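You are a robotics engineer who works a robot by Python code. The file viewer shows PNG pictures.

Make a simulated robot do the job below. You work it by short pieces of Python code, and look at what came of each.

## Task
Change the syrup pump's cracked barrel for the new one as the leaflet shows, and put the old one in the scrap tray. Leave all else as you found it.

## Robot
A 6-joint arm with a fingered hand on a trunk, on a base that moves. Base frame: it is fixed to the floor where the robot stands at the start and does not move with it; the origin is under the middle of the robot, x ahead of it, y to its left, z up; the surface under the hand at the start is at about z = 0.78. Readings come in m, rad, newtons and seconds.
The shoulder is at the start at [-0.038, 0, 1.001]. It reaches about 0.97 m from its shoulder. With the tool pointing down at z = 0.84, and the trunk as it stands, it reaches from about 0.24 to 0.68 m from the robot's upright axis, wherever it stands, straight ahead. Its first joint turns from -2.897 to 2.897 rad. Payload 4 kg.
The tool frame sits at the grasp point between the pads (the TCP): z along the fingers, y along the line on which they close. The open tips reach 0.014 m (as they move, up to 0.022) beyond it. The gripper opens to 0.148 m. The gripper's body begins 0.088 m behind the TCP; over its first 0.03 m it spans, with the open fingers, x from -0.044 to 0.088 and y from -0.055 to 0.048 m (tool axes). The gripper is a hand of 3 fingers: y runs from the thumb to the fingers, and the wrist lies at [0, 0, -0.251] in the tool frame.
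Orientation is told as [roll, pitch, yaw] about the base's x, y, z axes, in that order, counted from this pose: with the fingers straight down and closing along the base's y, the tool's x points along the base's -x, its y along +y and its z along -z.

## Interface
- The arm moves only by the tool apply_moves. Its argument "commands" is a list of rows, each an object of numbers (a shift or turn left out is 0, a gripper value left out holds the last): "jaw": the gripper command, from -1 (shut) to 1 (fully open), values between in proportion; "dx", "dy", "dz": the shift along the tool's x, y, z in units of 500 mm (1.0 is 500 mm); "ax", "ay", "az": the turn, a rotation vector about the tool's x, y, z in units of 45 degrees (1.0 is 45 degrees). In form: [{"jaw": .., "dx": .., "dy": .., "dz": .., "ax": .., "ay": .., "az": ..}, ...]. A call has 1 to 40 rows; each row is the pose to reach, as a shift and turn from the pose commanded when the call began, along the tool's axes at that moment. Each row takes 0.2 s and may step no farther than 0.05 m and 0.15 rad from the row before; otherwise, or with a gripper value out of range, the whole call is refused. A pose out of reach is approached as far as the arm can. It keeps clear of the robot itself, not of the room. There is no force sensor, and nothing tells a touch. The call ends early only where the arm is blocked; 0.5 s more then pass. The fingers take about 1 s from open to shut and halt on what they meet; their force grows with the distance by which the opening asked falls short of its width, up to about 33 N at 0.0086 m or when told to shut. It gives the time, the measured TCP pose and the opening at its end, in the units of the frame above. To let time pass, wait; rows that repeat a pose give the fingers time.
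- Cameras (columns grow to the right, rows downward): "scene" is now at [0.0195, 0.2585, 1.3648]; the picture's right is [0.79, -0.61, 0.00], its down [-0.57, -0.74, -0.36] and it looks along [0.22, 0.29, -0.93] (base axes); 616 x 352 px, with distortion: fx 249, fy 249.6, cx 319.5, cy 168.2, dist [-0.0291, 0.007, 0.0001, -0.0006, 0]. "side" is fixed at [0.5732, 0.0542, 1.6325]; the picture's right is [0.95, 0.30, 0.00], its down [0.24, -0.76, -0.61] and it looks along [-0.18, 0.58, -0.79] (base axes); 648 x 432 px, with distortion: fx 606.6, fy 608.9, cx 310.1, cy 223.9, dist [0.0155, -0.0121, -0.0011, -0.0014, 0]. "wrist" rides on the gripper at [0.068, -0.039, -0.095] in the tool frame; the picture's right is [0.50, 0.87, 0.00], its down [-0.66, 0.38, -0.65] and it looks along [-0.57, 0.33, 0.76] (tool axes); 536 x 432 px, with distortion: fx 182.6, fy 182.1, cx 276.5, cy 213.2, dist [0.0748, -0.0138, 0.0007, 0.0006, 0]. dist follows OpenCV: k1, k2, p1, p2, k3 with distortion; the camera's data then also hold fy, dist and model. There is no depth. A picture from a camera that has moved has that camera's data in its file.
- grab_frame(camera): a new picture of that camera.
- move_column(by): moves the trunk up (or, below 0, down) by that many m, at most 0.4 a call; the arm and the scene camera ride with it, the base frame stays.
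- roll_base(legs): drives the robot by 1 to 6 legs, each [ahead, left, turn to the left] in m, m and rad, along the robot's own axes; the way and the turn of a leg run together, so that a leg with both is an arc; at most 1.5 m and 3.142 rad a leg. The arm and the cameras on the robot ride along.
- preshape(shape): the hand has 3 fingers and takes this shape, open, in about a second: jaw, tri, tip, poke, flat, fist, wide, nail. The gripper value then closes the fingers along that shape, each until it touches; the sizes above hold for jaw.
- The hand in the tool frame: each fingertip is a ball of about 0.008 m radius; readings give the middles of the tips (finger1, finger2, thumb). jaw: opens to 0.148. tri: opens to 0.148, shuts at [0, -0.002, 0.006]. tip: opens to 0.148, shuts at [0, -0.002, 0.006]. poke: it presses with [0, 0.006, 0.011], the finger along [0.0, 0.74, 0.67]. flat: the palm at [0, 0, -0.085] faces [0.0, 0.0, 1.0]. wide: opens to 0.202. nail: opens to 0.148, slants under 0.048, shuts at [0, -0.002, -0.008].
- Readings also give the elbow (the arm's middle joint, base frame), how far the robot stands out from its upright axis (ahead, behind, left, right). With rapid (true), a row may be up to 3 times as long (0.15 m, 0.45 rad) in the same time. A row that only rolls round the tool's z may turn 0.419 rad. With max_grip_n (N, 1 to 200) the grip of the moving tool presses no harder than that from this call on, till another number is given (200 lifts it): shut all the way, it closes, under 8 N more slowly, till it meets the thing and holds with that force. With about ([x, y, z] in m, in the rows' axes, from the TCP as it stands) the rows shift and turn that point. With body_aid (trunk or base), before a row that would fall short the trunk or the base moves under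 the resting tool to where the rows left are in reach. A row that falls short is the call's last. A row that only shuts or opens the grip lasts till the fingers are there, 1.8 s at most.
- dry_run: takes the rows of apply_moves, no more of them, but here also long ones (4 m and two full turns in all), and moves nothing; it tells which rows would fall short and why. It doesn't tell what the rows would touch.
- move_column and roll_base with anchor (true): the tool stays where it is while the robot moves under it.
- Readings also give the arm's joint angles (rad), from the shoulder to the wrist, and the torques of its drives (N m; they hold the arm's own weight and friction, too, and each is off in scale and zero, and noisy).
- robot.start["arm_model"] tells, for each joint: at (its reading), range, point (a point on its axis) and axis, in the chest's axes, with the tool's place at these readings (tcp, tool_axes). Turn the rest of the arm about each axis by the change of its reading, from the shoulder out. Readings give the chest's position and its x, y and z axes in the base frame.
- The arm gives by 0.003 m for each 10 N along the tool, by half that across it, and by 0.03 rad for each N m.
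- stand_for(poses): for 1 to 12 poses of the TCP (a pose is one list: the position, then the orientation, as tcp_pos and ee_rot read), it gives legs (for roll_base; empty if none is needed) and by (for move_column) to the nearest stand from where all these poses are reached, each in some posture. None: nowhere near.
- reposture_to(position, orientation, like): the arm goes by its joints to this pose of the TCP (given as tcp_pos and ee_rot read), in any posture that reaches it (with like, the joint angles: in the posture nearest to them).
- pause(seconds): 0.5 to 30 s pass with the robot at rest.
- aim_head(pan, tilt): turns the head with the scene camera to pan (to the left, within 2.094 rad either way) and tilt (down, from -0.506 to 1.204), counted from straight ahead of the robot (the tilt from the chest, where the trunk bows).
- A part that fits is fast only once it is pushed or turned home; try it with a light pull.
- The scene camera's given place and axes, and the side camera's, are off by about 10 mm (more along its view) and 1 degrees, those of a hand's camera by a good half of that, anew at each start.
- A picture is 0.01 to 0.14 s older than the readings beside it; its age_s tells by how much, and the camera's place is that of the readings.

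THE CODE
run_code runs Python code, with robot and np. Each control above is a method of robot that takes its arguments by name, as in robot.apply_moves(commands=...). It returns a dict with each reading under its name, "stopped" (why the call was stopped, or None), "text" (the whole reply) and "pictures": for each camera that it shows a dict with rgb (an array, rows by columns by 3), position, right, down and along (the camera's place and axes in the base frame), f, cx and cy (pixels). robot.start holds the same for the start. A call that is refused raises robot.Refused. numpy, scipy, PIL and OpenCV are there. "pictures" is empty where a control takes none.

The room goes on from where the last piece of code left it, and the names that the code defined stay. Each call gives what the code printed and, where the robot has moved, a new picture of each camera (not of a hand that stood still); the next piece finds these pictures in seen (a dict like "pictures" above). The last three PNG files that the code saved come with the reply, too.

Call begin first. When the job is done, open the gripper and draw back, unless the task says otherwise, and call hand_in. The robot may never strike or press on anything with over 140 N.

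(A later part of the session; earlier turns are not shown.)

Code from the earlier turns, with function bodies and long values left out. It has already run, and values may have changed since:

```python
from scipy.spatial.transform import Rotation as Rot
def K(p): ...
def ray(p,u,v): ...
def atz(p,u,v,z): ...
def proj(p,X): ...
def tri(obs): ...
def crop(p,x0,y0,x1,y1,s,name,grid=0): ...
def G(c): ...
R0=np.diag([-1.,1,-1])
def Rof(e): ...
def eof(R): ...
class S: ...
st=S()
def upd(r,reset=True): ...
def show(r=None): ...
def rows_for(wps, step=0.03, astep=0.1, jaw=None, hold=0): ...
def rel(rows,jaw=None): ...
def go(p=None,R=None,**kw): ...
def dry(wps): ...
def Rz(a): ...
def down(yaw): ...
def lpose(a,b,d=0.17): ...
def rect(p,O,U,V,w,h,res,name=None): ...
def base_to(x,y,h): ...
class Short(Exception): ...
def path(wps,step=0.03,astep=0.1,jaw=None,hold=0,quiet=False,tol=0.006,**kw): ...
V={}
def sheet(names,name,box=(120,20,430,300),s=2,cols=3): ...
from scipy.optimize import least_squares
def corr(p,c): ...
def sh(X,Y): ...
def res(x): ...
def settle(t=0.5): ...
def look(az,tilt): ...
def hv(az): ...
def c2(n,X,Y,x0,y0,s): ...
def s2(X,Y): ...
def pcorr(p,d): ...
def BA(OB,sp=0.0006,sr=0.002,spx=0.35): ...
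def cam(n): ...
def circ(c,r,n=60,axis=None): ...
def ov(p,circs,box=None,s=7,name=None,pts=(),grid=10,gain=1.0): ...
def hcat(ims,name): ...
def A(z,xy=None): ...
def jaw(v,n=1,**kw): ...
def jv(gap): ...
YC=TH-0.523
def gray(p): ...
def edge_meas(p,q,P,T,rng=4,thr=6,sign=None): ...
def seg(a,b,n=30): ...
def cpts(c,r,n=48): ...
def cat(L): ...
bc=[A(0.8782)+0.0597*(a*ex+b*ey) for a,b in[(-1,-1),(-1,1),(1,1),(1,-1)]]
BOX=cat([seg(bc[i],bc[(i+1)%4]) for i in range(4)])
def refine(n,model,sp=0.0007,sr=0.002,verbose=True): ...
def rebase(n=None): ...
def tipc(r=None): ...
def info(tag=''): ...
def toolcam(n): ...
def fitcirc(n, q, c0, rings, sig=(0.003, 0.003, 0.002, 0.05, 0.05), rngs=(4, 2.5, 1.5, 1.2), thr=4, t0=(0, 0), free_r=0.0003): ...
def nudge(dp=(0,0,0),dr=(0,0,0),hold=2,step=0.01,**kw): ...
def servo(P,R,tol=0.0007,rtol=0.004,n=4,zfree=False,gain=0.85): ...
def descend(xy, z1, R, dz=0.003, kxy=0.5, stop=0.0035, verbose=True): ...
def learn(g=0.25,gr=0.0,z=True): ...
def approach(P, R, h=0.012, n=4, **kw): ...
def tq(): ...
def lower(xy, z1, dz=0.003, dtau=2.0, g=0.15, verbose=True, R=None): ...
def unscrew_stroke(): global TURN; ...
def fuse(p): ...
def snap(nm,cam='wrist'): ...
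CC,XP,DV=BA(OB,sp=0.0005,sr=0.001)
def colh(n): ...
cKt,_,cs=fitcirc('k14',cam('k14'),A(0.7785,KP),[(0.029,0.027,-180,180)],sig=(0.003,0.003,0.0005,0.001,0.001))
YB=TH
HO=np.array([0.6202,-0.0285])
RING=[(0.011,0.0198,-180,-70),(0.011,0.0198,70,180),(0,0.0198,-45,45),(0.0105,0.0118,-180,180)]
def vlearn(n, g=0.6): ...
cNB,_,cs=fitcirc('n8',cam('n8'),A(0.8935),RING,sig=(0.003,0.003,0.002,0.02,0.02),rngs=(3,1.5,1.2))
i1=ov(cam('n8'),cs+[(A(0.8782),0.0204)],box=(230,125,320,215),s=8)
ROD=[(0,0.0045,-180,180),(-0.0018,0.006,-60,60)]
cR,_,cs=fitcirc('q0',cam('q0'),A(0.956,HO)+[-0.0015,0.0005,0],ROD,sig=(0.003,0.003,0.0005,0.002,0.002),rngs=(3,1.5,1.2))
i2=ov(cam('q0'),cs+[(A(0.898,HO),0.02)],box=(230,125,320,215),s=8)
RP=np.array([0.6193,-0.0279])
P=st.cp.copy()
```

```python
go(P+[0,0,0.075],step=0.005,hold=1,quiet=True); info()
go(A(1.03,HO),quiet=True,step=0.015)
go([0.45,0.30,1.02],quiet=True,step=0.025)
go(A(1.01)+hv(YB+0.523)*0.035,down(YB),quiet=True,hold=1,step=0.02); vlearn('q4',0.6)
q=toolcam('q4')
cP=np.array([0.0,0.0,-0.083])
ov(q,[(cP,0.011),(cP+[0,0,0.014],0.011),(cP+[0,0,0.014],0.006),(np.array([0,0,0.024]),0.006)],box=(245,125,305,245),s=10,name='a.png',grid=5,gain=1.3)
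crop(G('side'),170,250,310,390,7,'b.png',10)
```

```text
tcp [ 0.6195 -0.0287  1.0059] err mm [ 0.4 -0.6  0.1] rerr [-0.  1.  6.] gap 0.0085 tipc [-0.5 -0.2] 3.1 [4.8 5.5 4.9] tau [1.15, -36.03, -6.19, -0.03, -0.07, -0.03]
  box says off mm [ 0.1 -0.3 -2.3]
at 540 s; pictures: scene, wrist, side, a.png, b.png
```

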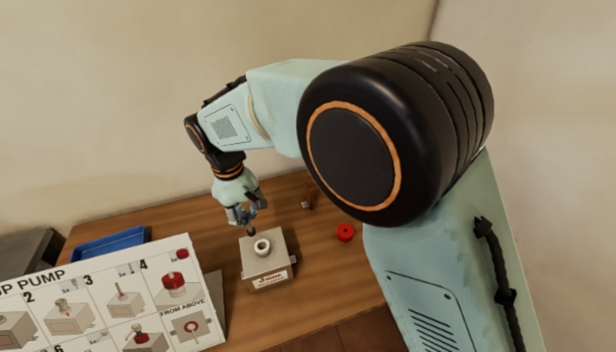

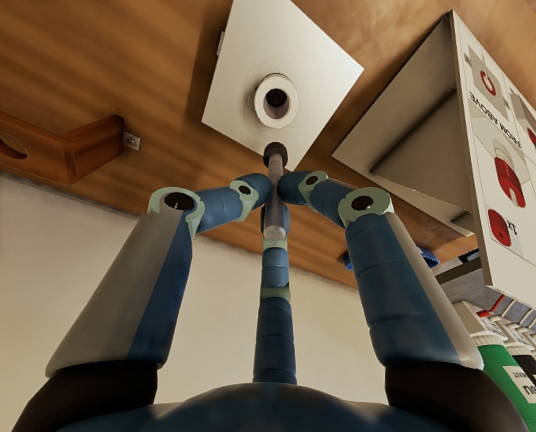

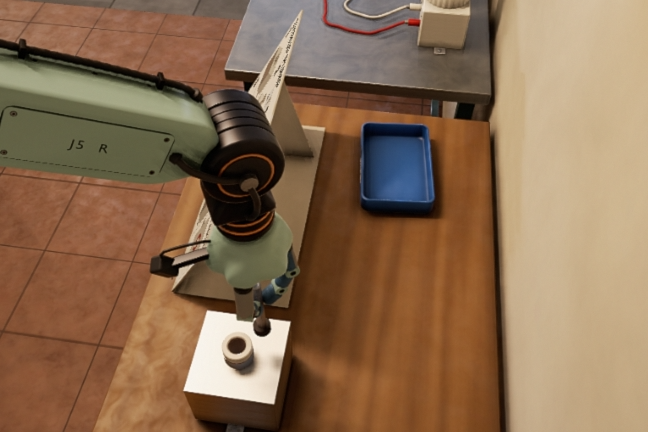

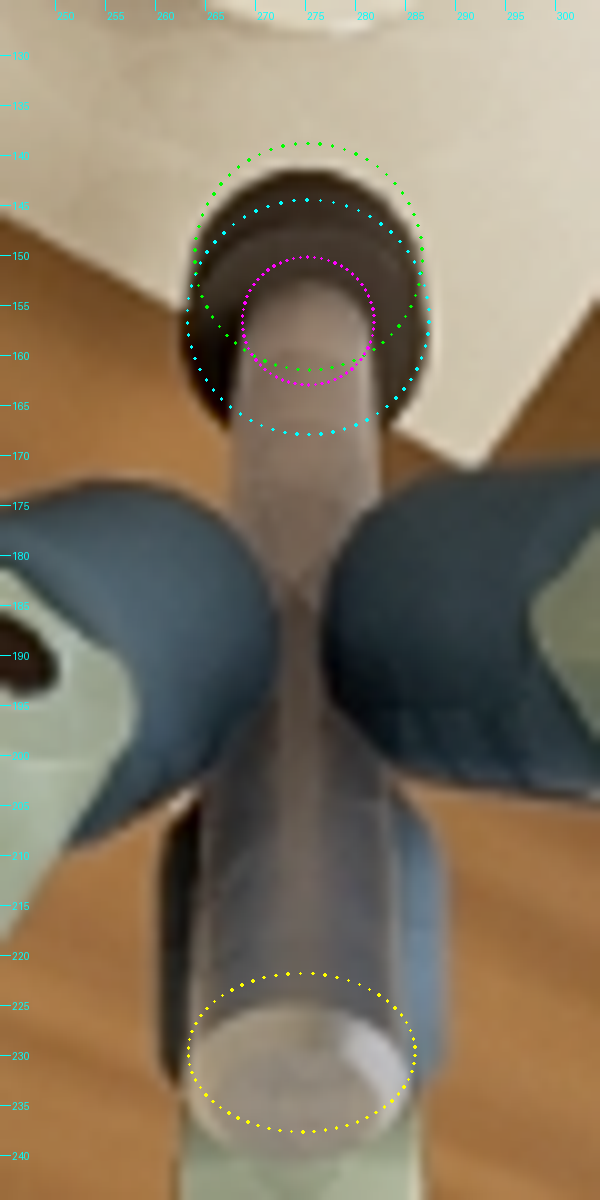

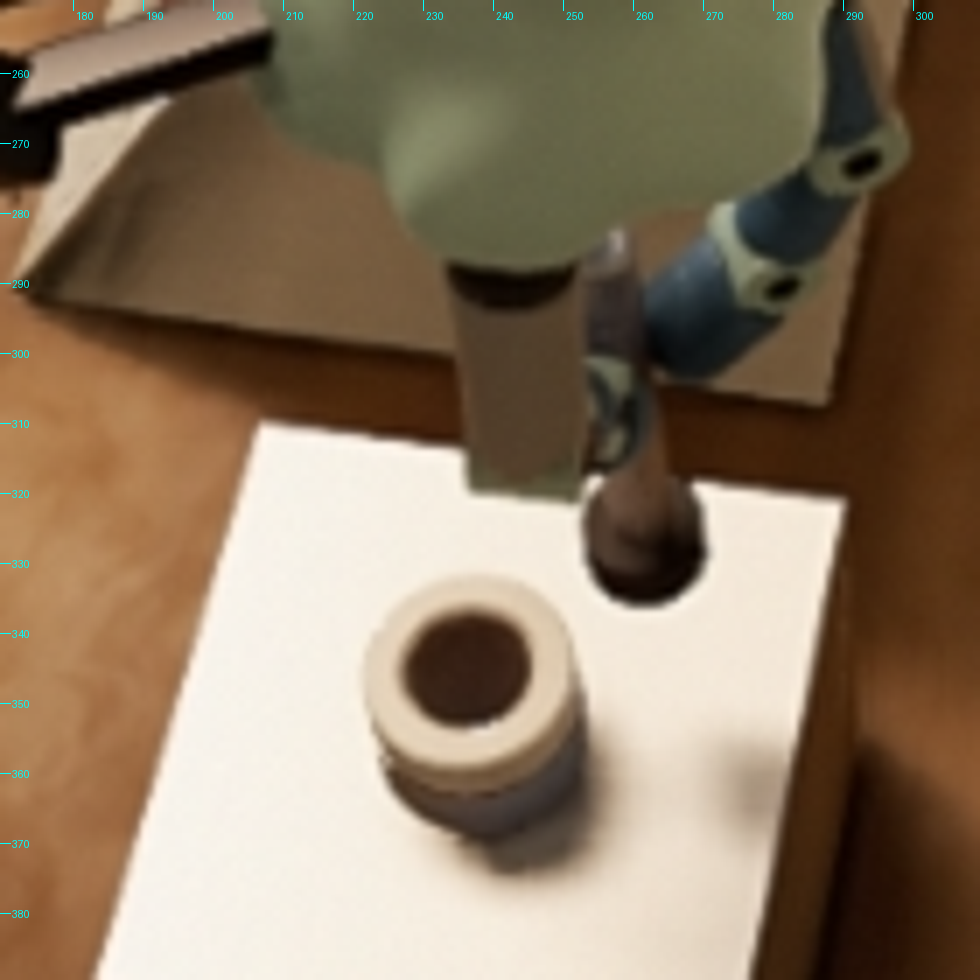

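```python
def sidecal(n):
    p=snap(n,'side'); d=SD0.copy(); P,T=cat([BOX,cpts(A(0.905,cNB),0.0118)]) if USEB else BOX
    for rng in (4,2,1.5):
        q=corr(p,d); m,nn,ok=edge_meas(p,q,P,T,rng,thr=10)
        f=lambda d: np.r_[((proj(corr(p,d),P[ok])-m[ok])*nn[ok]).sum(1)/0.4,d/np.r_[[0.01]*3,[0.017]*3]]
        so=least_squares(f,d,x_scale=1e-3,loss='cauchy',f_scale=0.7); d=so.x
    print('side',d,ok.sum(),np.median(abs(so.fun[:-6]))*0.4); return corr(p,d),d
p=snap('sd0','side')
uv=np.array([[184,390.3],[206.5,310],[290.3,320.7],[274,404]])
SD0=least_squares(lambda d:np.r_[(proj(corr(p,d),np.array(bc))-uv).ravel(),d/np.r_[[0.01]*3,[0.017]*3]],np.zeros(6),x_scale=1e-3).x
USEB=True; SC,SD0=sidecal('sd0')
# seal: top ring in the wrist picture, outline in the side picture
Xs,er=tri([(cam('q4'),274.7,158.5),(SC,261.5,325.3)])
pq=V['q4']; d=DV['q4']; tp=pq['tp']+d[:3]; Rh=Rot.from_rotvec(d[3:]).as_matrix()@pq['tR']@R0.T
print('seal top centre',Xs,er,'in hand',Rh.T@(Xs-tp))
for n in('q3_0.035','q3_0.05'):
    zt=0.898-V[n]['tp'][2]
    fitcirc(n,toolcam(n),[0,0,zt],[(0,0.0198,-100,100),(0,0.0128,-100,100)],sig=(0.003,0.003,0.0007,0.002,0.002),rngs=(3,1.5,1.2))
cs=[(Xs,0.0108),(Xs-[0,0,0.013],0.0108),(Xs,0.006)]
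hcat([ov(cam('q4'),cs,box=(250,125,300,185),s=12,gain=1.4),ov(SC,cs+[(A(0.905,cNB),0.0118),(A(0.905,cNB),0.0198)],box=(215,305,280,370),s=12,gain=1.3)],'a.png')
```

```text
side [ 0.0029  0.0059  0.0044  0.0099 -0.0082  0.0061] 160 0.09809803924995544
seal top centre [0.3991 0.3912 0.9363] [0.000573775975039115, 0.0005737759750391159] in hand [ 0.0023  0.0003 -0.0714]
q3_0.035 c [ 0.001   0.0012 -0.0682] axis [-0.0001  0.      1.    ] r [0.0201 0.0129] used 54 56 med 0.2
q3_0.05 c [ 0.0009  0.001  -0.0835] axis [ 0. -0.  1.] r [0.0201 0.0133] used 54 56 med 0.09
at 540 s; pictures: a.png
```

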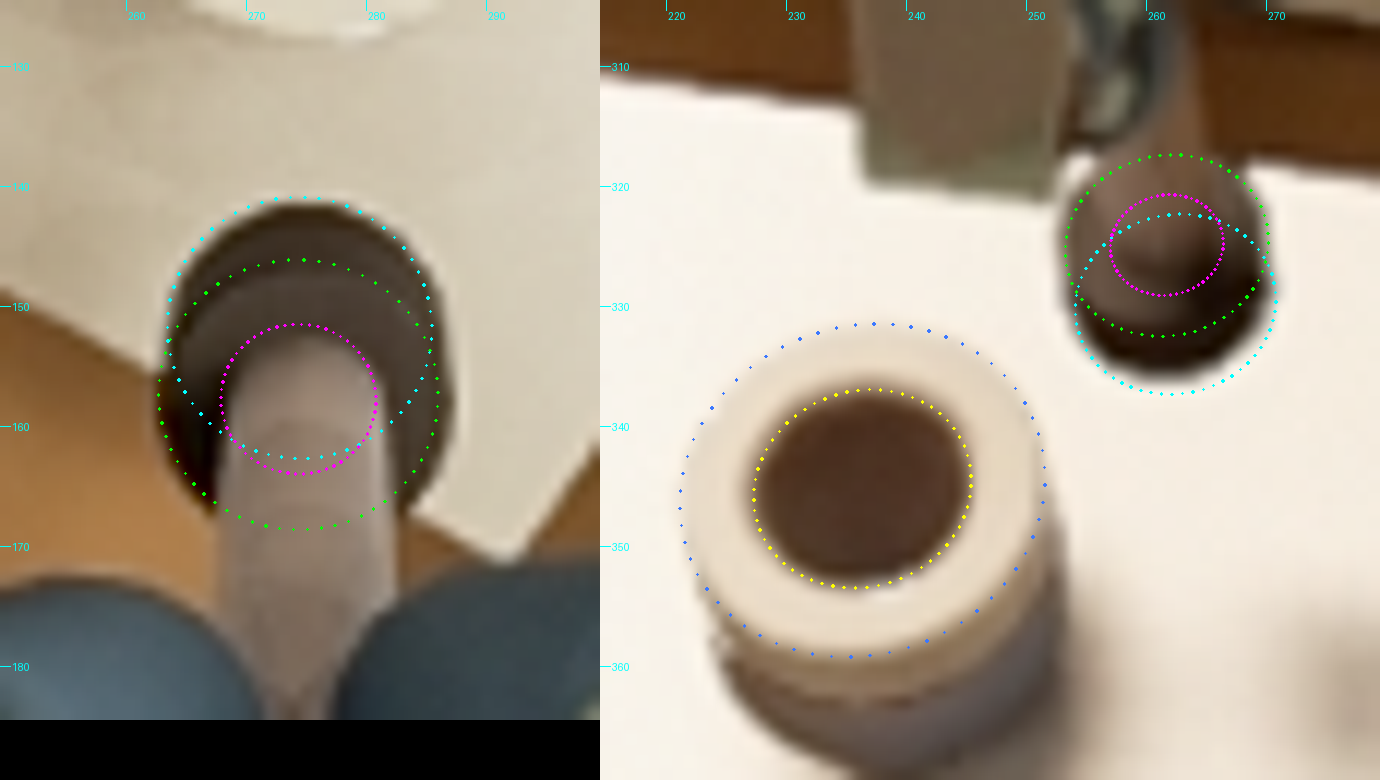

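```python
cP=np.array([0.0015,0.0008,-0.081])
tg=A(0,cNB)-Rz(YB)@np.r_[cP[:2],0]
for z in(1.006,1.0,0.995,0.991):
    go(A(z,tg),down(YB),quiet=True,hold=1,step=0.012); x=vlearn('q5',0.45)
SC=corr(snap('sd1','side'),SD0)
def inhand(n,c):
    p=V[n]; d=DV.get(n,np.zeros(6)); Rh=Rot.from_rotvec(d[3:]).as_matrix()@p['tR']@R0.T
    return p['tp']+d[:3]+Rh@c
Xb=inhand('q5',cP); print(Xb,cNB)
cs=[(Xb,0.011),(Xb+[0,0,0.012],0.011),(A(0.905,cNB),0.0118),(A(0.905,cNB),0.0198)]
hcat([ov(cam('q5'),cs,box=(245,120,305,185),s=12,gain=1.3),ov(SC,cs,box=(205,305,270,370),s=12,gain=1.3)],'a.png')
```

```text
box says off mm [-0.9 -1.3 -0.7]
  box says off mm [-0.6 -0.5 -0.5]
  box says off mm [ 0.3 -0.4 -1.2]
  box says off mm [-0.9 -0.2  0.1]
[0.3687 0.3688 0.9101] [0.3697 0.369  0.894 ]
at 543 s; pictures: scene, wrist, side, a.png
```

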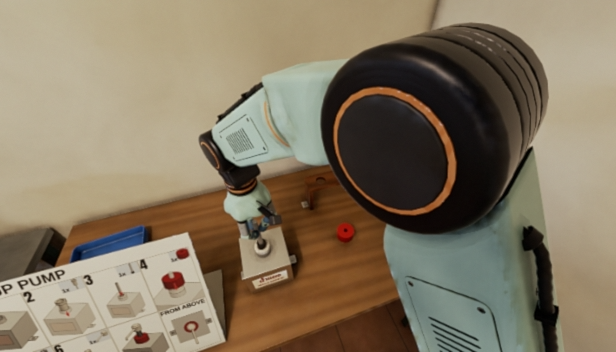

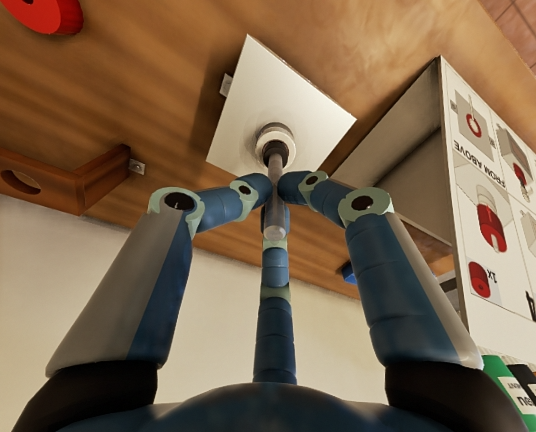

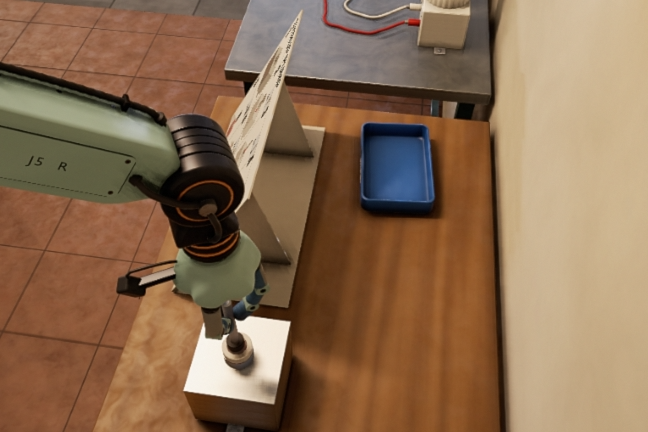

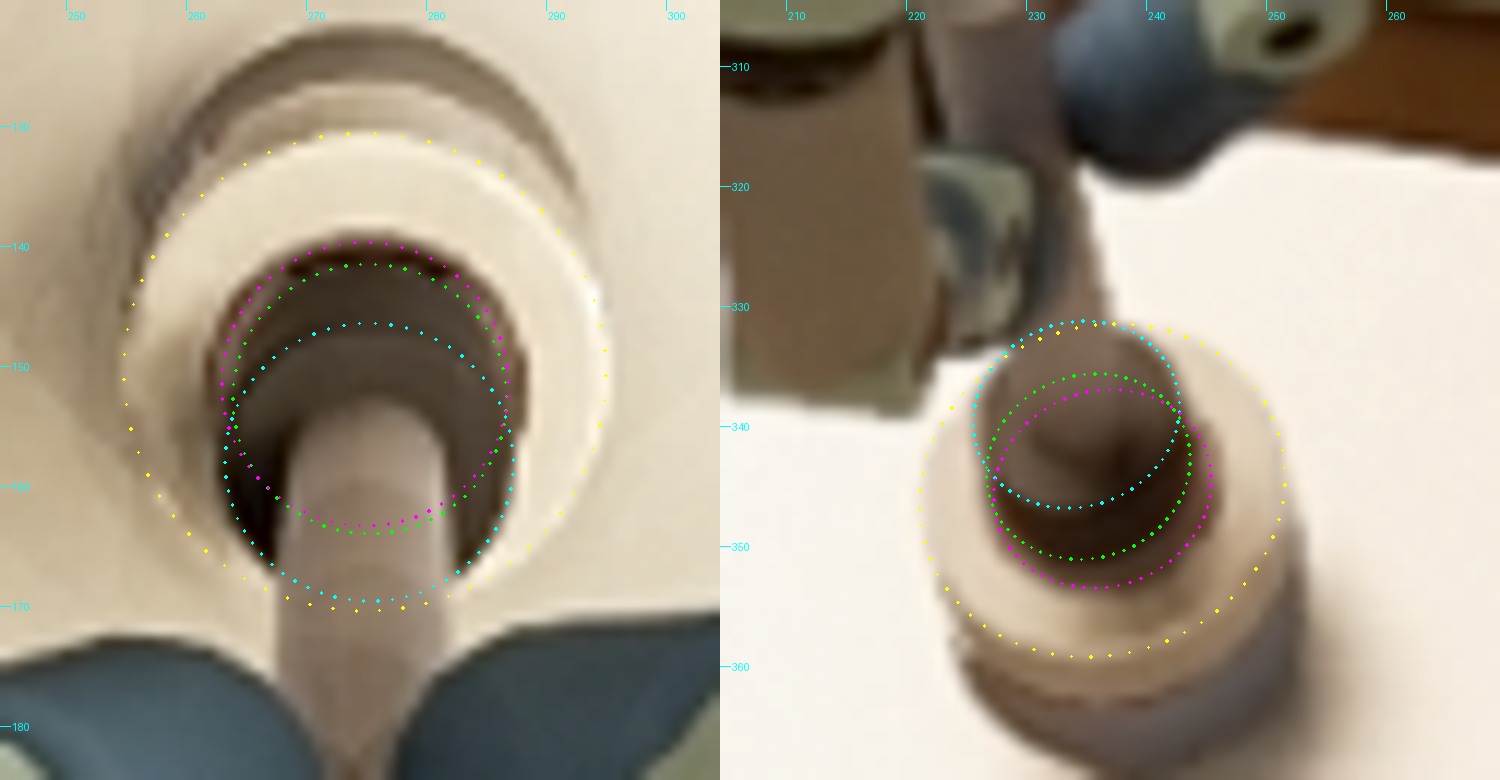

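```python
ok=lower(tg,0.973,dz=0.002,g=0.05,dtau=1.5)
snap('q6'); refine('q6',BOX); Xb=inhand('q6',cP)
cs=[(Xb+[0,0,0.012],0.011),(A(0.905,cNB),0.0118),(A(0.905,cNB),0.0198)]
ov(cam('q6'),cs,box=(235,120,315,245),s=8,gain=1.3,name='a.png');
```

```text
z 0.9906 off [-1.8  2.2  1.5] tipz [4.8 5.3 5.2] tau [ -1.   -24.04  -5.12  -0.04  -0.09]
  z 0.9868 off [ 0.3  1.  -0.3] tipz [4.8 5.3 5.2] tau [ -0.98 -24.73  -5.09  -0.05  -0.06]
  z 0.9861 off [0.9 0.4 1. ] tipz [4.8 5.3 5.2] tau [ -0.92 -24.73  -5.08  -0.09  -0.06]
  z 0.9832 off [ 0.5 -0.6  0.1] tipz [4.8 5.3 5.2] tau [ -0.8  -24.54  -5.15  -0.06  -0.05]
  z 0.9827 off [0.2 0.1 1.6] tipz [4.8 5.3 5.2] tau [ -1.04 -24.69  -5.06  -0.05  -0.07]
  z 0.9778 off [-0.4 -1.  -1.3] tipz [4.8 5.1 5.2] tau [ -0.95 -25.04  -5.21  -0.06  -0.06]
  z 0.9782 off [-0.4 -0.3  1.1] tipz [4.8 5.1 5.2] tau [ -1.06 -24.94  -4.97  -0.06  -0.06]
  z 0.9757 off [-0.4 -0.9  0.6] tipz [4.8 5.1 5.2] tau [ -1.07 -25.15  -4.98  -0.07  -0.05]
  z 0.9734 off [-0.8 -0.3  0.3] tipz [4.8 5.1 5.2] tau [ -0.97 -25.06  -5.21  -0.07  -0.09]
  z 0.9735 off [-0.8 -0.2  0.5] tipz [4.8 5.1 5.2] tau [ -1.   -25.41  -5.25  -0.07  -0.02]
q6 used 101 of 120 med px 0.13299422821010198 corr mm/mrad [ 1.0376  0.0408  0.0911  0.2026 -0.3306 -0.8099] -> tcp [0.3683 0.3678 0.9732] tilt [0.0001 0.0006 0.1523]
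at 549 s; pictures: scene, wrist, side, a.png
```

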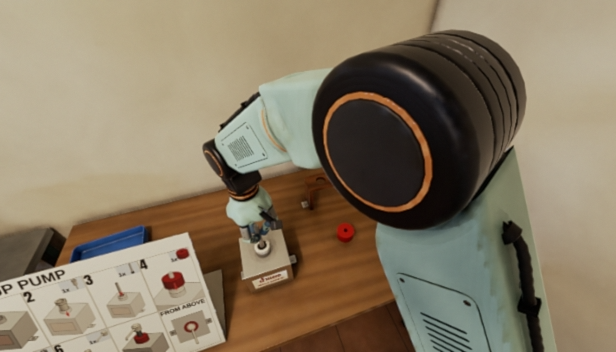

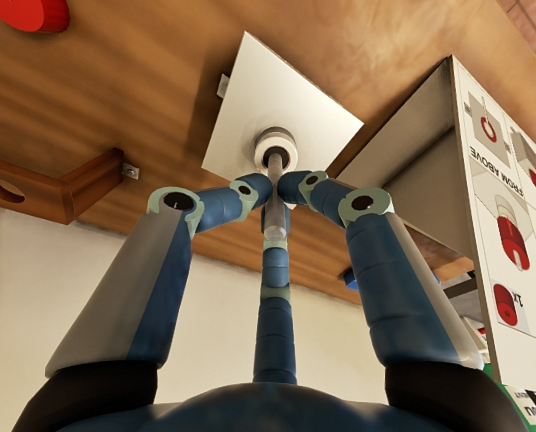

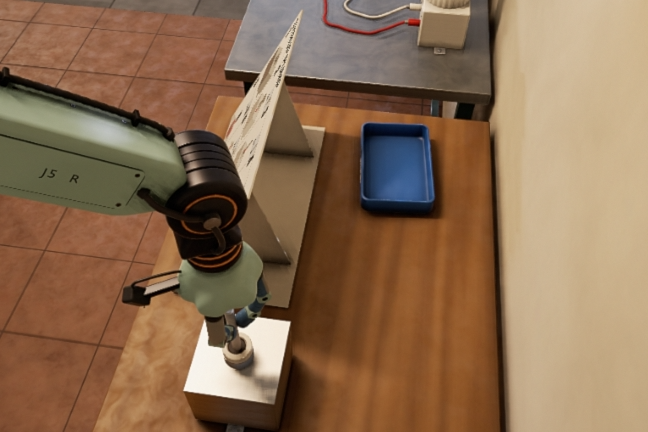

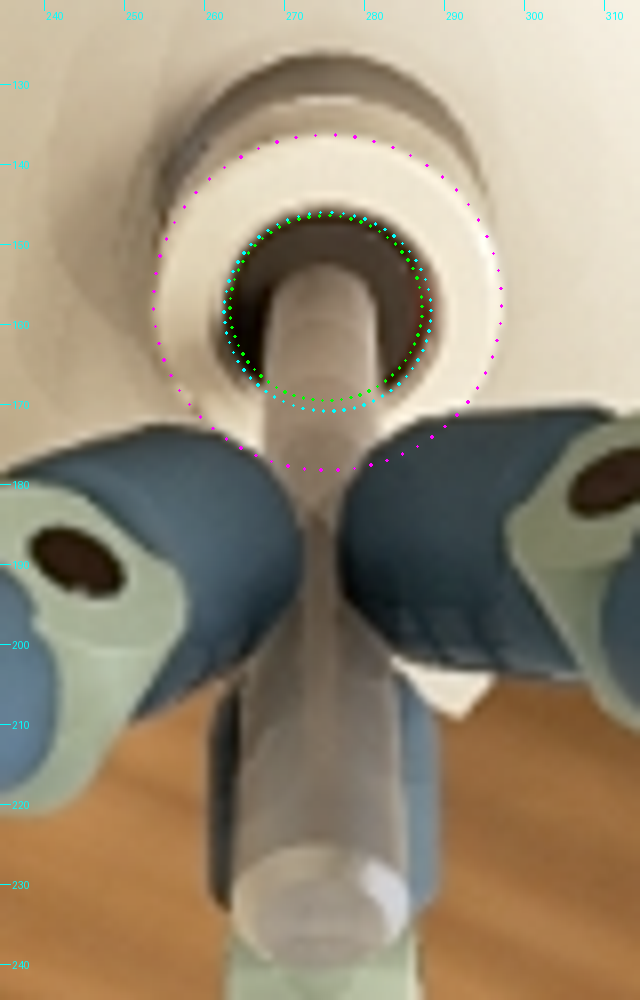

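```python
tg=A(0,cNB)-Rz(YB)@[0.001,0.0005,0]
ok=lower(tg,0.945,dz=0.005,g=0.05,dtau=1.5,verbose=False); info(ok)
ok=lower(tg,0.931,dz=0.0015,g=0.05,dtau=1.8)
if not ok:
    nudge([0,0,0.0015],hold=1); jaw(jv(0.026),2); jaw(jv(0.05),2)
    nudge([0,0,0.052],step=0.012); snap('q7'); refine('q7',BOX)
    SC=corr(snap('sd2','side'),SD0)
    cs=[(A(0.9615,cNB),0.006),(A(0.905,cNB),0.0118),(A(0.905,cNB),0.0198)]
    hcat([ov(cam('q7'),cs,box=(240,120,310,195),s=10,gain=1.1),ov(SC,cs,box=(205,300,275,375),s=10,gain=1.1)],'a.png')
```

```text
True tcp [0.3689 0.3685 0.946 ] err mm [0.2 0.1 1. ] rerr [-0.  3.  6.] gap 0.0087 tipc [-0.8  0.9] 3.0 [4.8 5.1 5.2] tau [-0.96, -25.85, -4.78, -0.05, -0.08, 0.0]
  z 0.9437 off [ 1.9 -0.3  0.1] tipz [4.8 5.1 5.2] tau [ -0.84 -25.75  -4.79   0.    -0.04]
  z 0.9429 off [ 1.1 -0.3  0.8] tipz [4.8 5.3 5. ] tau [ -0.88 -25.91  -4.92  -0.05   0.  ]
  z 0.9428 off [0.5 0.3 2.2] tipz [4.8 5.3 5. ] tau [ -0.97 -25.72  -4.78  -0.06  -0.07]
  z 0.9398 off [-0.  -0.2  0.7] tipz [4.8 5.3 5. ] tau [ -0.73 -25.21  -5.23  -0.06  -0.11]
  z 0.939 off [-0.4  0.9  1.4] tipz [4.8 5.3 5. ] tau [ -0.98 -25.83  -4.81  -0.07  -0.09]
  z 0.9364 off [ 0.7 -1.2  0.3] tipz [4.8 5.3 5. ] tau [ -0.82 -25.29  -4.42  -0.03  -0.09]
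  z 0.936 off [ 0.8 -1.1  1.4] tipz [4.8 5.3 5. ] tau [ -0.67 -23.39  -3.7   -0.05   0.09]
  contact
q7 used 103 of 120 med px 0.106495256219292 corr mm/mrad [ 0.2487  0.5203 -0.1597 -0.1185 -0.1285  0.2048] -> tcp [0.3696 0.3688 0.9887] tilt [0.     0.0004 0.154 ]
at 560 s; pictures: scene, wrist, side, a.png
```

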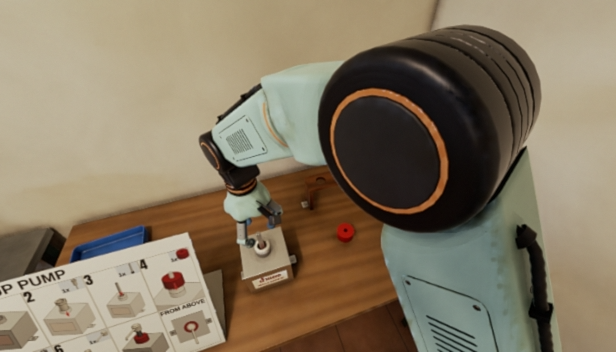

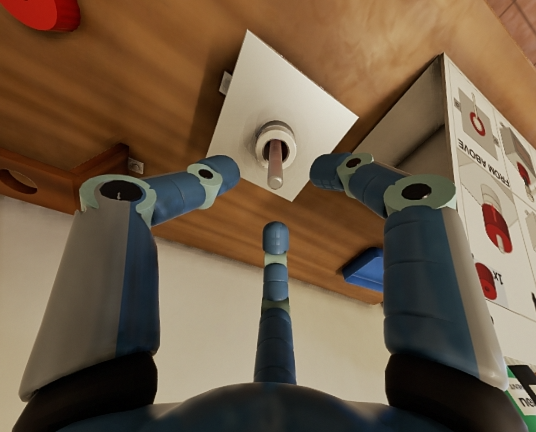

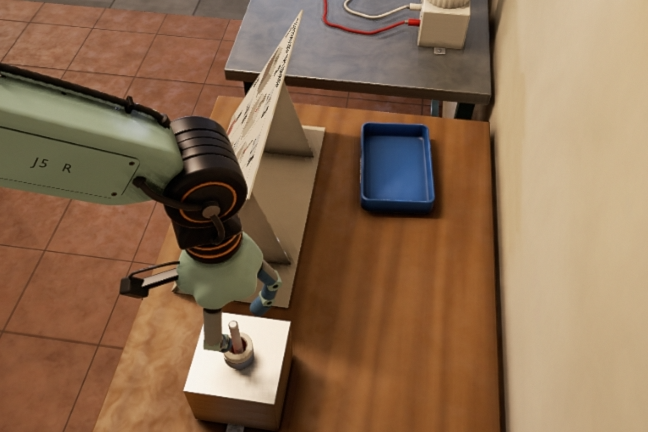

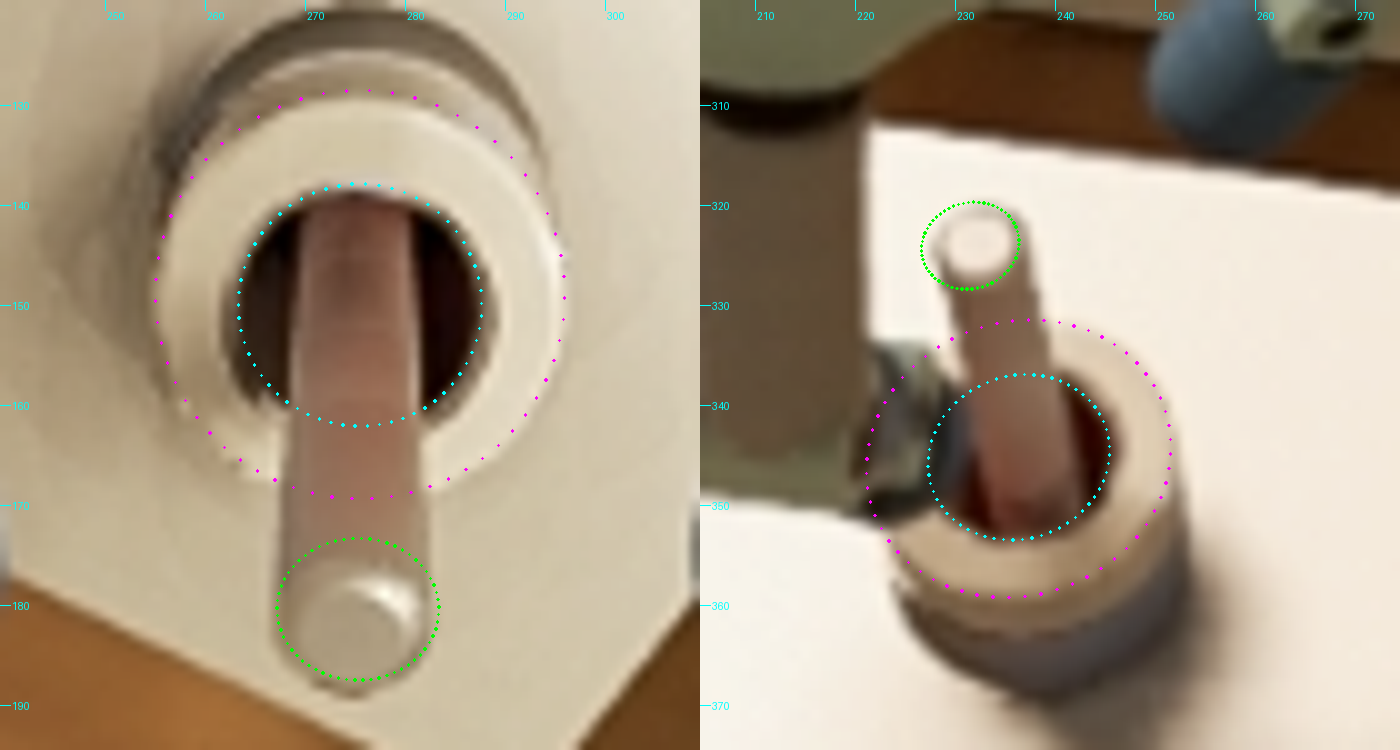

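```python
RT,er=tri([(cam('q7'),274.4,182.6),(SC,232.4,323.7)]); print('rod top',RT,er)
go(A(1.02),quiet=True); jaw(jv(0.075))
go(A(1.0,cKt),down(YC),quiet=True); learn(0.3,0.3)
go(A(0.84,cKt),quiet=True,hold=1); learn(0.3); snap('k20')
c,_,cs=fitcirc('k20',cam('k20'),cKt,[(0.029,0.027,-180,180)],sig=(0.003,0.003,0.0005,0.001,0.001))
KP=(c+cKt)/2
approach(A(0.799,KP),down(YC),h=0.02,n=3)
jaw(jv(0.062),2); jaw(-1,3,max_grip_n=20); info('grip')
nudge([0,0,0.02],step=0.007); info(); snap('k21')
q=toolcam('k21'); cK,aK,cs=fitcirc('k21',q,[0,0,-0.020],[(0.029,0.027,-180,180),(0.029,0.0072,-180,180)],sig=(0.002,0.002,0.003,0.02,0.02),free_r=0.0002)
ov(q,cs,s=7,name='a.png');
```

```text
rod top [0.3708 0.3692 0.9627] [7.446562696167637e-05, 7.446562696152347e-05]
k20 c [0.4317 0.1195 0.7787] axis [-0.  0.  1.] r [0.0272] used 51 51 med 0.1
 at off mm [ 1.   0.6 -1.1] mrad [ 4.  0. -2.]
grip tcp [0.4329 0.12   0.7979] err mm [ 1.   0.4 -0.9] rerr [ 4. -1. -2.] gap 0.0484 tipc [ 0.4 -1.5] 23.7 [5.6 6.3 5.9] tau [0.19, -28.46, -3.29, -0.05, 0.0, -0.02]
 tcp [0.433 0.12  0.818] err mm [ 1.1  0.4 -0.8] rerr [ 4. -1. -2.] gap 0.049 tipc [ 0.4 -1.5] 23.7 [5.6 6.3 5.9] tau [0.08, -27.88, -3.77, -0.05, 0.02, 0.03]
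k21 c [ 0.0005 -0.0009 -0.0188] axis [ 0.0089 -0.002   1.    ] r [0.027  0.0066] used 100 102 med 0.1
at 572 s; pictures: scene, wrist, side, a.png
```

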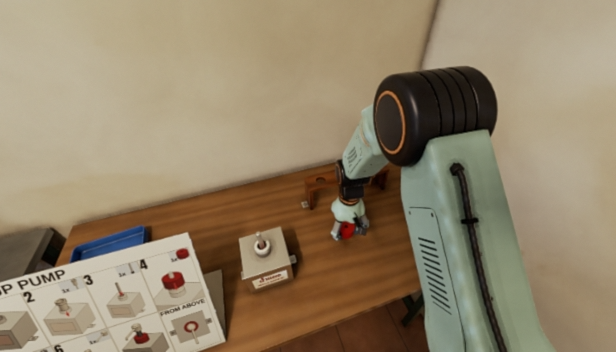

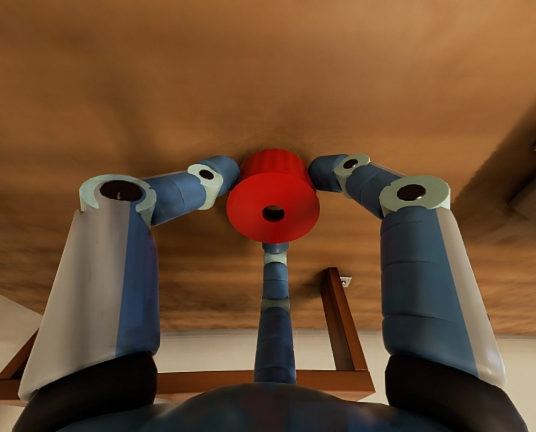

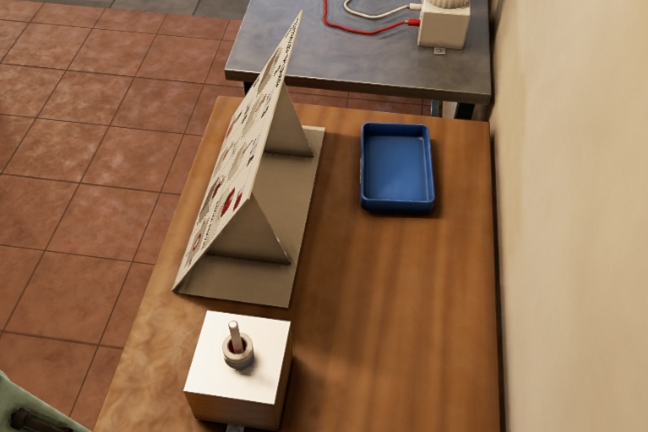

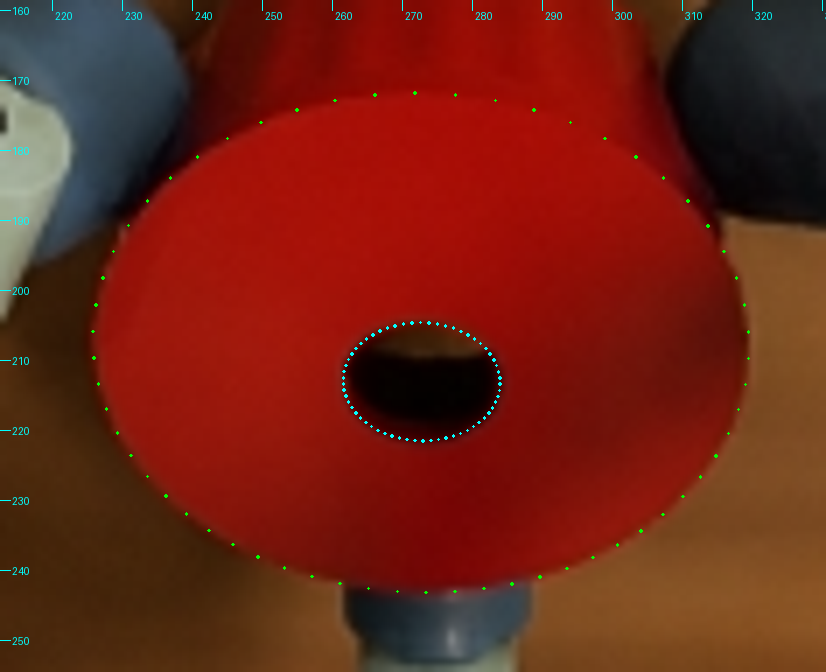

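```python
hK=cK+aK*0.029
go(A(1.015,KP),quiet=True)
go([0.40,0.27,1.015],down(0.9),quiet=True)
YS=1.8
tg=A(0,RT)-Rz(YS)@np.r_[hK[:2],0]
go(A(1.01,tg),down(YS),quiet=True,hold=1); learn(0.0,0.4); vlearn('t',0.6)
for z in(0.995,0.98,0.97,0.963):
    go(A(z,tg),down(YS),quiet=True,hold=1,step=0.008); vlearn('k22',0.4)
print(inhand('k22',hK),RT)
ov(cam('k22'),[(RT,0.0045),(RT-[0,0,0.0015],0.006),(inhand('k22',hK),0.0066)],box=(245,180,305,235),s=12,gain=1.6,name='a.png');
```

```text
box says off mm [ 1.  -0.4  0.8]
  box says off mm [ 0.3 -0.7  0.2]
  box says off mm [ 0.5 -0.6  0.1]
  box says off mm [ 0.3 -0.6  0.4]
  box says off mm [-0.4  0.8 -0.3]
[0.3704 0.3699 0.9729] [0.3708 0.3692 0.9627]
at 582 s; pictures: scene, wrist, side, a.png
```

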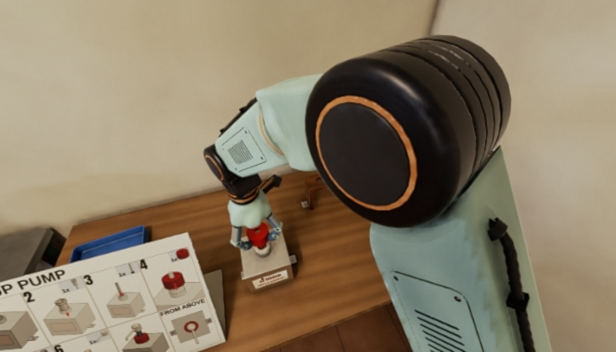

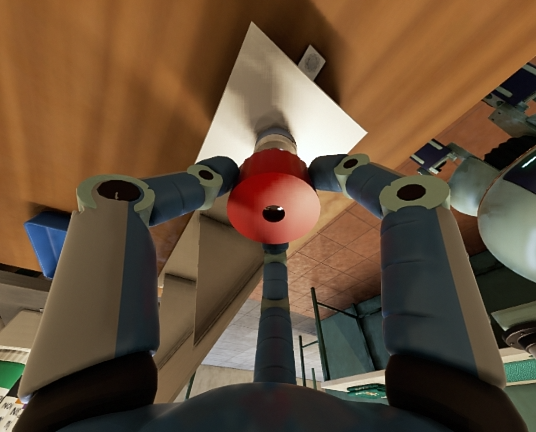

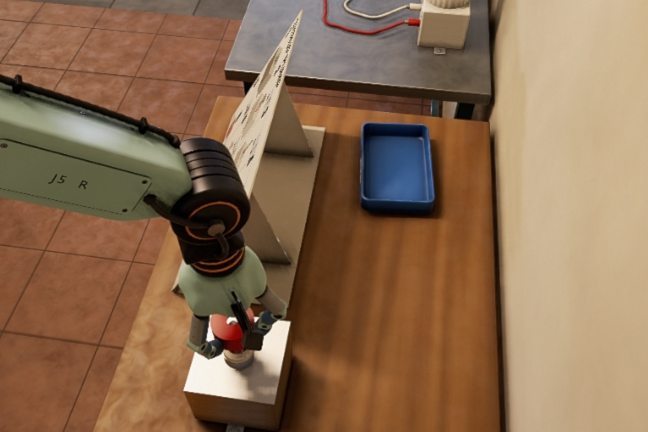

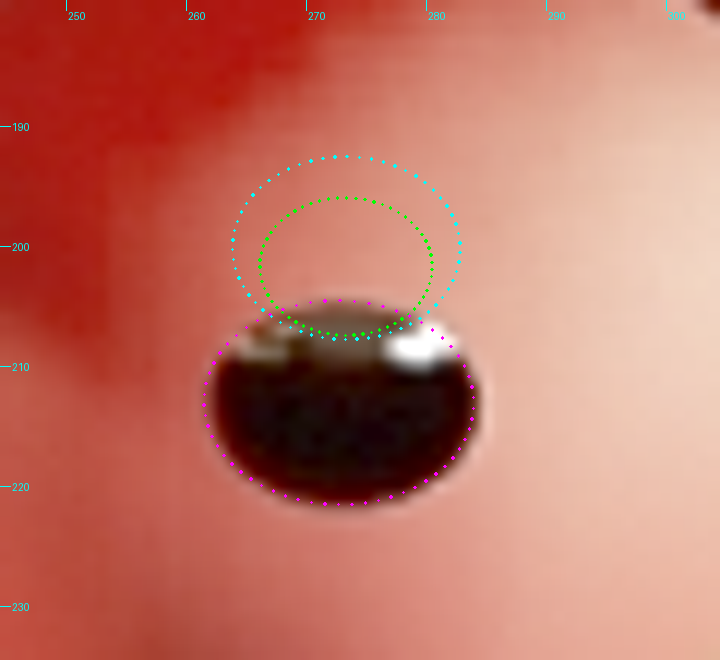

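```python
ok=lower(tg,0.944,dz=0.002,g=0.05,dtau=1.5)
snap('k23'); refine('k23',BOX)
ov(cam('k23'),[(RT,0.0045),(RT-[0,0,0.0015],0.006),(inhand('k23',hK),0.0066)],box=(235,180,315,250),s=9,gain=1.3,name='a.png');
```

```text
z 0.9604 off [ 0.1  1.  -0.5] tipz [6.3 5.8 5. ] tau [ -0.95 -25.28  -5.08  -0.07  -0.12]
  z 0.9581 off [-1.   1.6 -0.8] tipz [6.3 5.8 5. ] tau [ -1.35 -25.42  -5.18  -0.1   -0.08]
  z 0.9564 off [ 0.2  0.5 -0.5] tipz [6.3 5.8 5. ] tau [ -1.05 -25.47  -4.98  -0.06  -0.11]
  z 0.9551 off [0.  1.3 0.2] tipz [6.3 5.8 5. ] tau [ -1.01 -25.6   -4.95  -0.08  -0.11]
  z 0.9529 off [-0.8  1.8  0. ] tipz [6.3 5.8 5. ] tau [ -0.8  -25.46  -4.82  -0.08  -0.07]
  z 0.9509 off [-1.   0.3  0. ] tipz [6.3 5.8 5. ] tau [ -0.84 -25.47  -5.12  -0.02  -0.1 ]
  z 0.9487 off [-0.3  0.7 -0.2] tipz [6.3 5.8 5. ] tau [ -1.16 -25.45  -5.16  -0.11  -0.09]
  z 0.9471 off [-0.9  0.4  0.2] tipz [6.3 5.8 5. ] tau [ -0.81 -25.42  -4.67  -0.06  -0.11]
  z 0.944 off [-1.2 -0.5 -0.9] tipz [6.3 5.8 5. ] tau [ -1.21 -26.57  -4.79  -0.11  -0.1 ]
  z 0.9446 off [0.2 0.5 0.6] tipz [5.5 5.3 5. ] tau [ -0.88 -26.    -4.83  -0.08  -0.09]
k23 used 80 of 120 med px 0.3237006067500328 corr mm/mrad [ 0.2065 -0.4804  0.0444  0.096   0.0182  0.048 ] -> tcp [0.3703 0.3673 0.9438] tilt [ 0.0011 -0.0009  1.8024]
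at 588 s; pictures: scene, wrist, side, a.png
```

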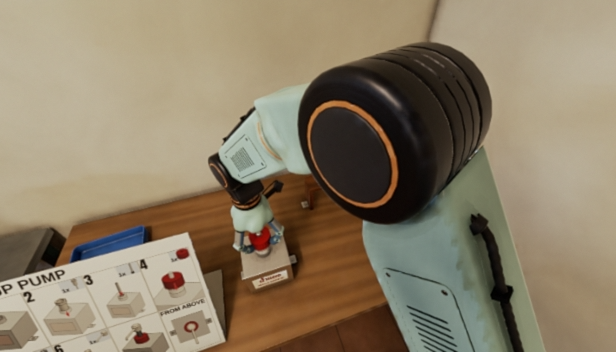

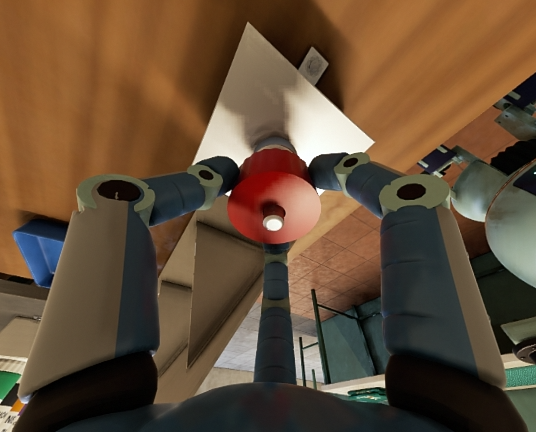

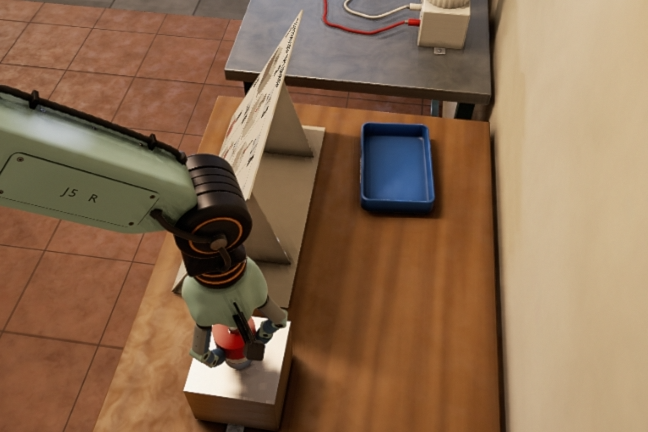

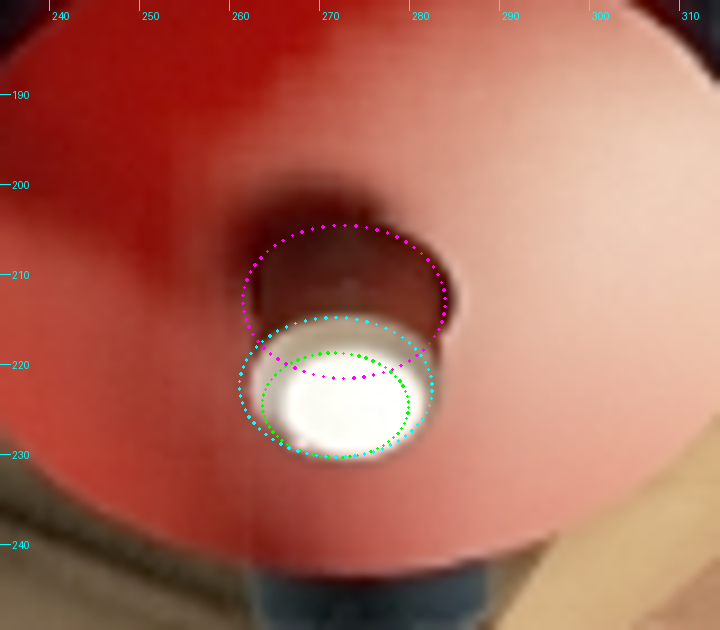

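```python
q=toolcam('k23'); cK,aK,cs=fitcirc('k23',q,cK,[(0.029,0.027,-180,180)],sig=(0.002,0.002,0.002,0.01,0.01),free_r=0.0001)
tg=A(0)-Rz(YS)@np.r_[cK[:2],0]
go(A(0.935,tg),quiet=True,hold=1,step=0.005); vlearn('t',0.3)
go(A(0.929,tg),quiet=True,hold=1,step=0.005); vlearn('t',0.3)
ok=lower(tg,0.904,dz=0.002,g=0.05,dtau=1.6)
TURN=18.85; colh('k24'); info()
```

```text
k23 c [ 0.0002 -0.001  -0.0185] axis [-0.0071  0.0084  0.9999] r [0.027] used 51 51 med 0.1
  box says off mm [ 0.4 -1.  -0.7]
  box says off mm [ 0.4 -0.  -0.3]
  z 0.9265 off [-2.3  0.8 -0.4] tipz [5.5 5.3 5. ] tau [ -1.01 -26.1   -4.72  -0.05  -0.07]
  z 0.925 off [-1.5  0.3  0.1] tipz [5.1 5.3 5. ] tau [ -1.25 -26.76  -4.54  -0.13  -0.07]
  z 0.9223 off [-0.2  0.3 -0.6] tipz [5.1 5.3 5. ] tau [ -0.98 -25.88  -4.74  -0.09  -0.11]
  z 0.9212 off [-0.2 -0.9  0.3] tipz [5.1 5.3 5. ] tau [ -0.94 -26.22  -4.56  -0.06  -0.11]
  z 0.919 off [-1.1 -0.3  0.1] tipz [5.1 5.3 5. ] tau [ -1.14 -26.28  -4.55  -0.06  -0.1 ]
  z 0.9178 off [-0.6  2.3  0.9] tipz [5.1 5.3 5. ] tau [ -0.9  -27.02  -4.46  -0.03  -0.12]
  z 0.9147 off [-0.9 -0.1 -0.2] tipz [5.1 5.3 5. ] tau [ -0.97 -26.58  -4.6   -0.08  -0.11]
  z 0.913 off [-0.9  0.9  0.1] tipz [5.1 5.3 5. ] tau [ -0.85 -26.48  -4.45  -0.07  -0.09]
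  z 0.9108 off [-0.9  0.5 -0.1] tipz [5.1 5.3 5. ] tau [ -0.97 -26.39  -4.41  -0.09  -0.09]
  z 0.9092 off [-1.9  1.5  0.3] tipz [5.1 4.1 5. ] tau [ -1.19 -27.89  -4.86  -0.2   -0.02]
  z 0.909 off [-2.   1.3  2.1] tipz [6.2 4.1 5. ] tau [  0.05 -25.32  -3.38  -0.3    0.31]
  z 0.9087 off [-2.   1.4  3.8] tipz [6.2 4.4 5. ] tau [ -0.66 -20.2   -2.92  -0.22  -0.06]
  contact
k24 c [0.3692 0.3692 0.8898] axis [-0.0001  0.0001  1.    ] r [0.0269] used 40 42 med 0.12
 tcp [0.3665 0.3701 0.9087] err mm [-2.   1.4  3.8] rerr [1. 0. 3.] gap 0.0494 tipc [ 0.4 -1.8] 23.2 [6.2 4.4 5. ] tau [-0.66, -20.2, -2.92, -0.22, -0.06, 0.0]
at 596 s; pictures: scene, wrist, side
```

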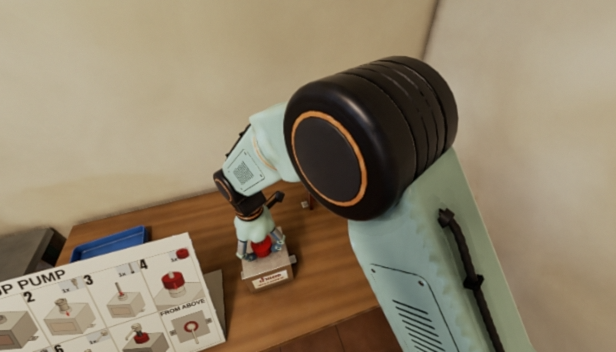

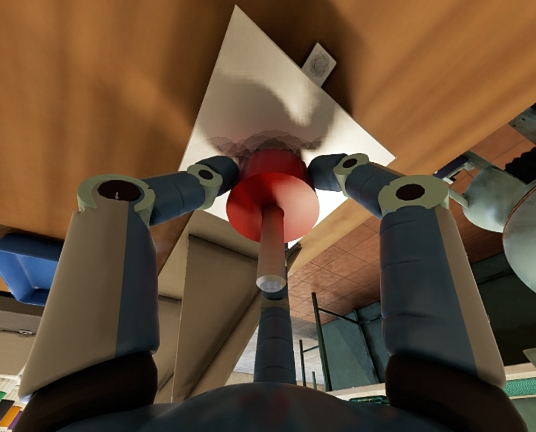

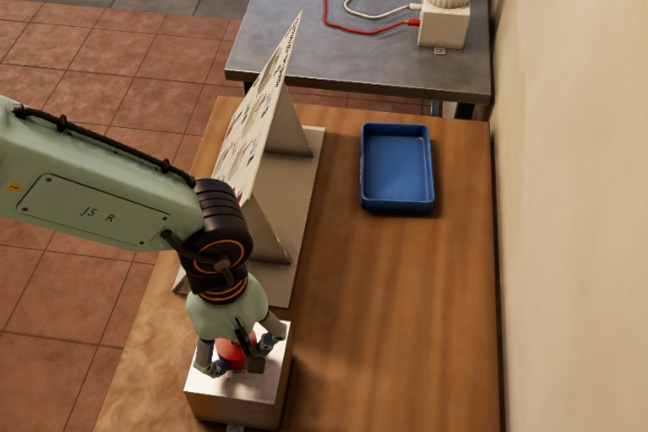

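```python
q=toolcam('k24'); cK,aK,cs=fitcirc('k24',q,cK,[(0.029,0.027,-180,180)],sig=(0.002,0.002,0.002,0.005,0.005),free_r=0.0001)
def screw(ya,yb,zc,off,n=10,tmax=0.25):
    done=0
    for k in range(1,n+1):
        y=ya+(yb-ya)*k/n; done=abs(y-ya)
        go(A(zc-done*0.003/6.283)-Rz(y)@np.r_[off[:2],0],down(y),hold=1,quiet=True,tol=0.02,astep=0.11)
        t=tq(); print(f'  {done:.2f}',st.p,round((st.p[2]-st.cp[2])*1000,1),t[[1,3,6]],round(Rot.from_matrix(st.R@st.cR.T).as_rotvec()[2]*1000))
        if abs(t[6])>tmax: print('  torque'); break
    return done
d=screw(YS,-1.3,0.9068,cK); TURN-=d
colh('k25')
```

```text
k24 c [ 0.0007 -0.0012 -0.0184] axis [-0.0001  0.0004  1.    ] r [0.027] used 45 51 med 0.1
  0.31 [0.3665 0.3705 0.9089] 2.2 [-24.07  -3.     0.06] 3
  0.62 [0.3676 0.3704 0.9082] 1.7 [-23.03  -2.27   0.05] 5
  0.93 [0.3678 0.3707 0.908 ] 1.6 [-22.09  -1.87   0.06] 5
  1.24 [0.3681 0.3697 0.9077] 1.5 [-24.15  -2.36   0.03] 4
  1.55 [0.3684 0.3697 0.9075] 1.4 [-23.9   -2.13   0.05] 8
  1.86 [0.3695 0.3697 0.908 ] 2.1 [-22.38  -2.56   0.05] 4
  2.17 [0.3699 0.3695 0.9078] 2.0 [-22.61  -2.49   0.06] 7
  2.48 [0.3693 0.3696 0.907 ] 1.4 [-24.48  -3.75   0.04] 6
  2.79 [0.3695 0.3691 0.9068] 1.3 [-25.33  -3.73   0.03] 6
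  3.10 [0.37   0.3695 0.9067] 1.4 [-25.11  -3.5    0.03] 6
k25 c [0.3696 0.3689 0.8883] axis [ 0.0002 -0.0001  1.    ] r [0.0269] used 41 42 med 0.1
at 605 s; pictures: scene, wrist, side
```

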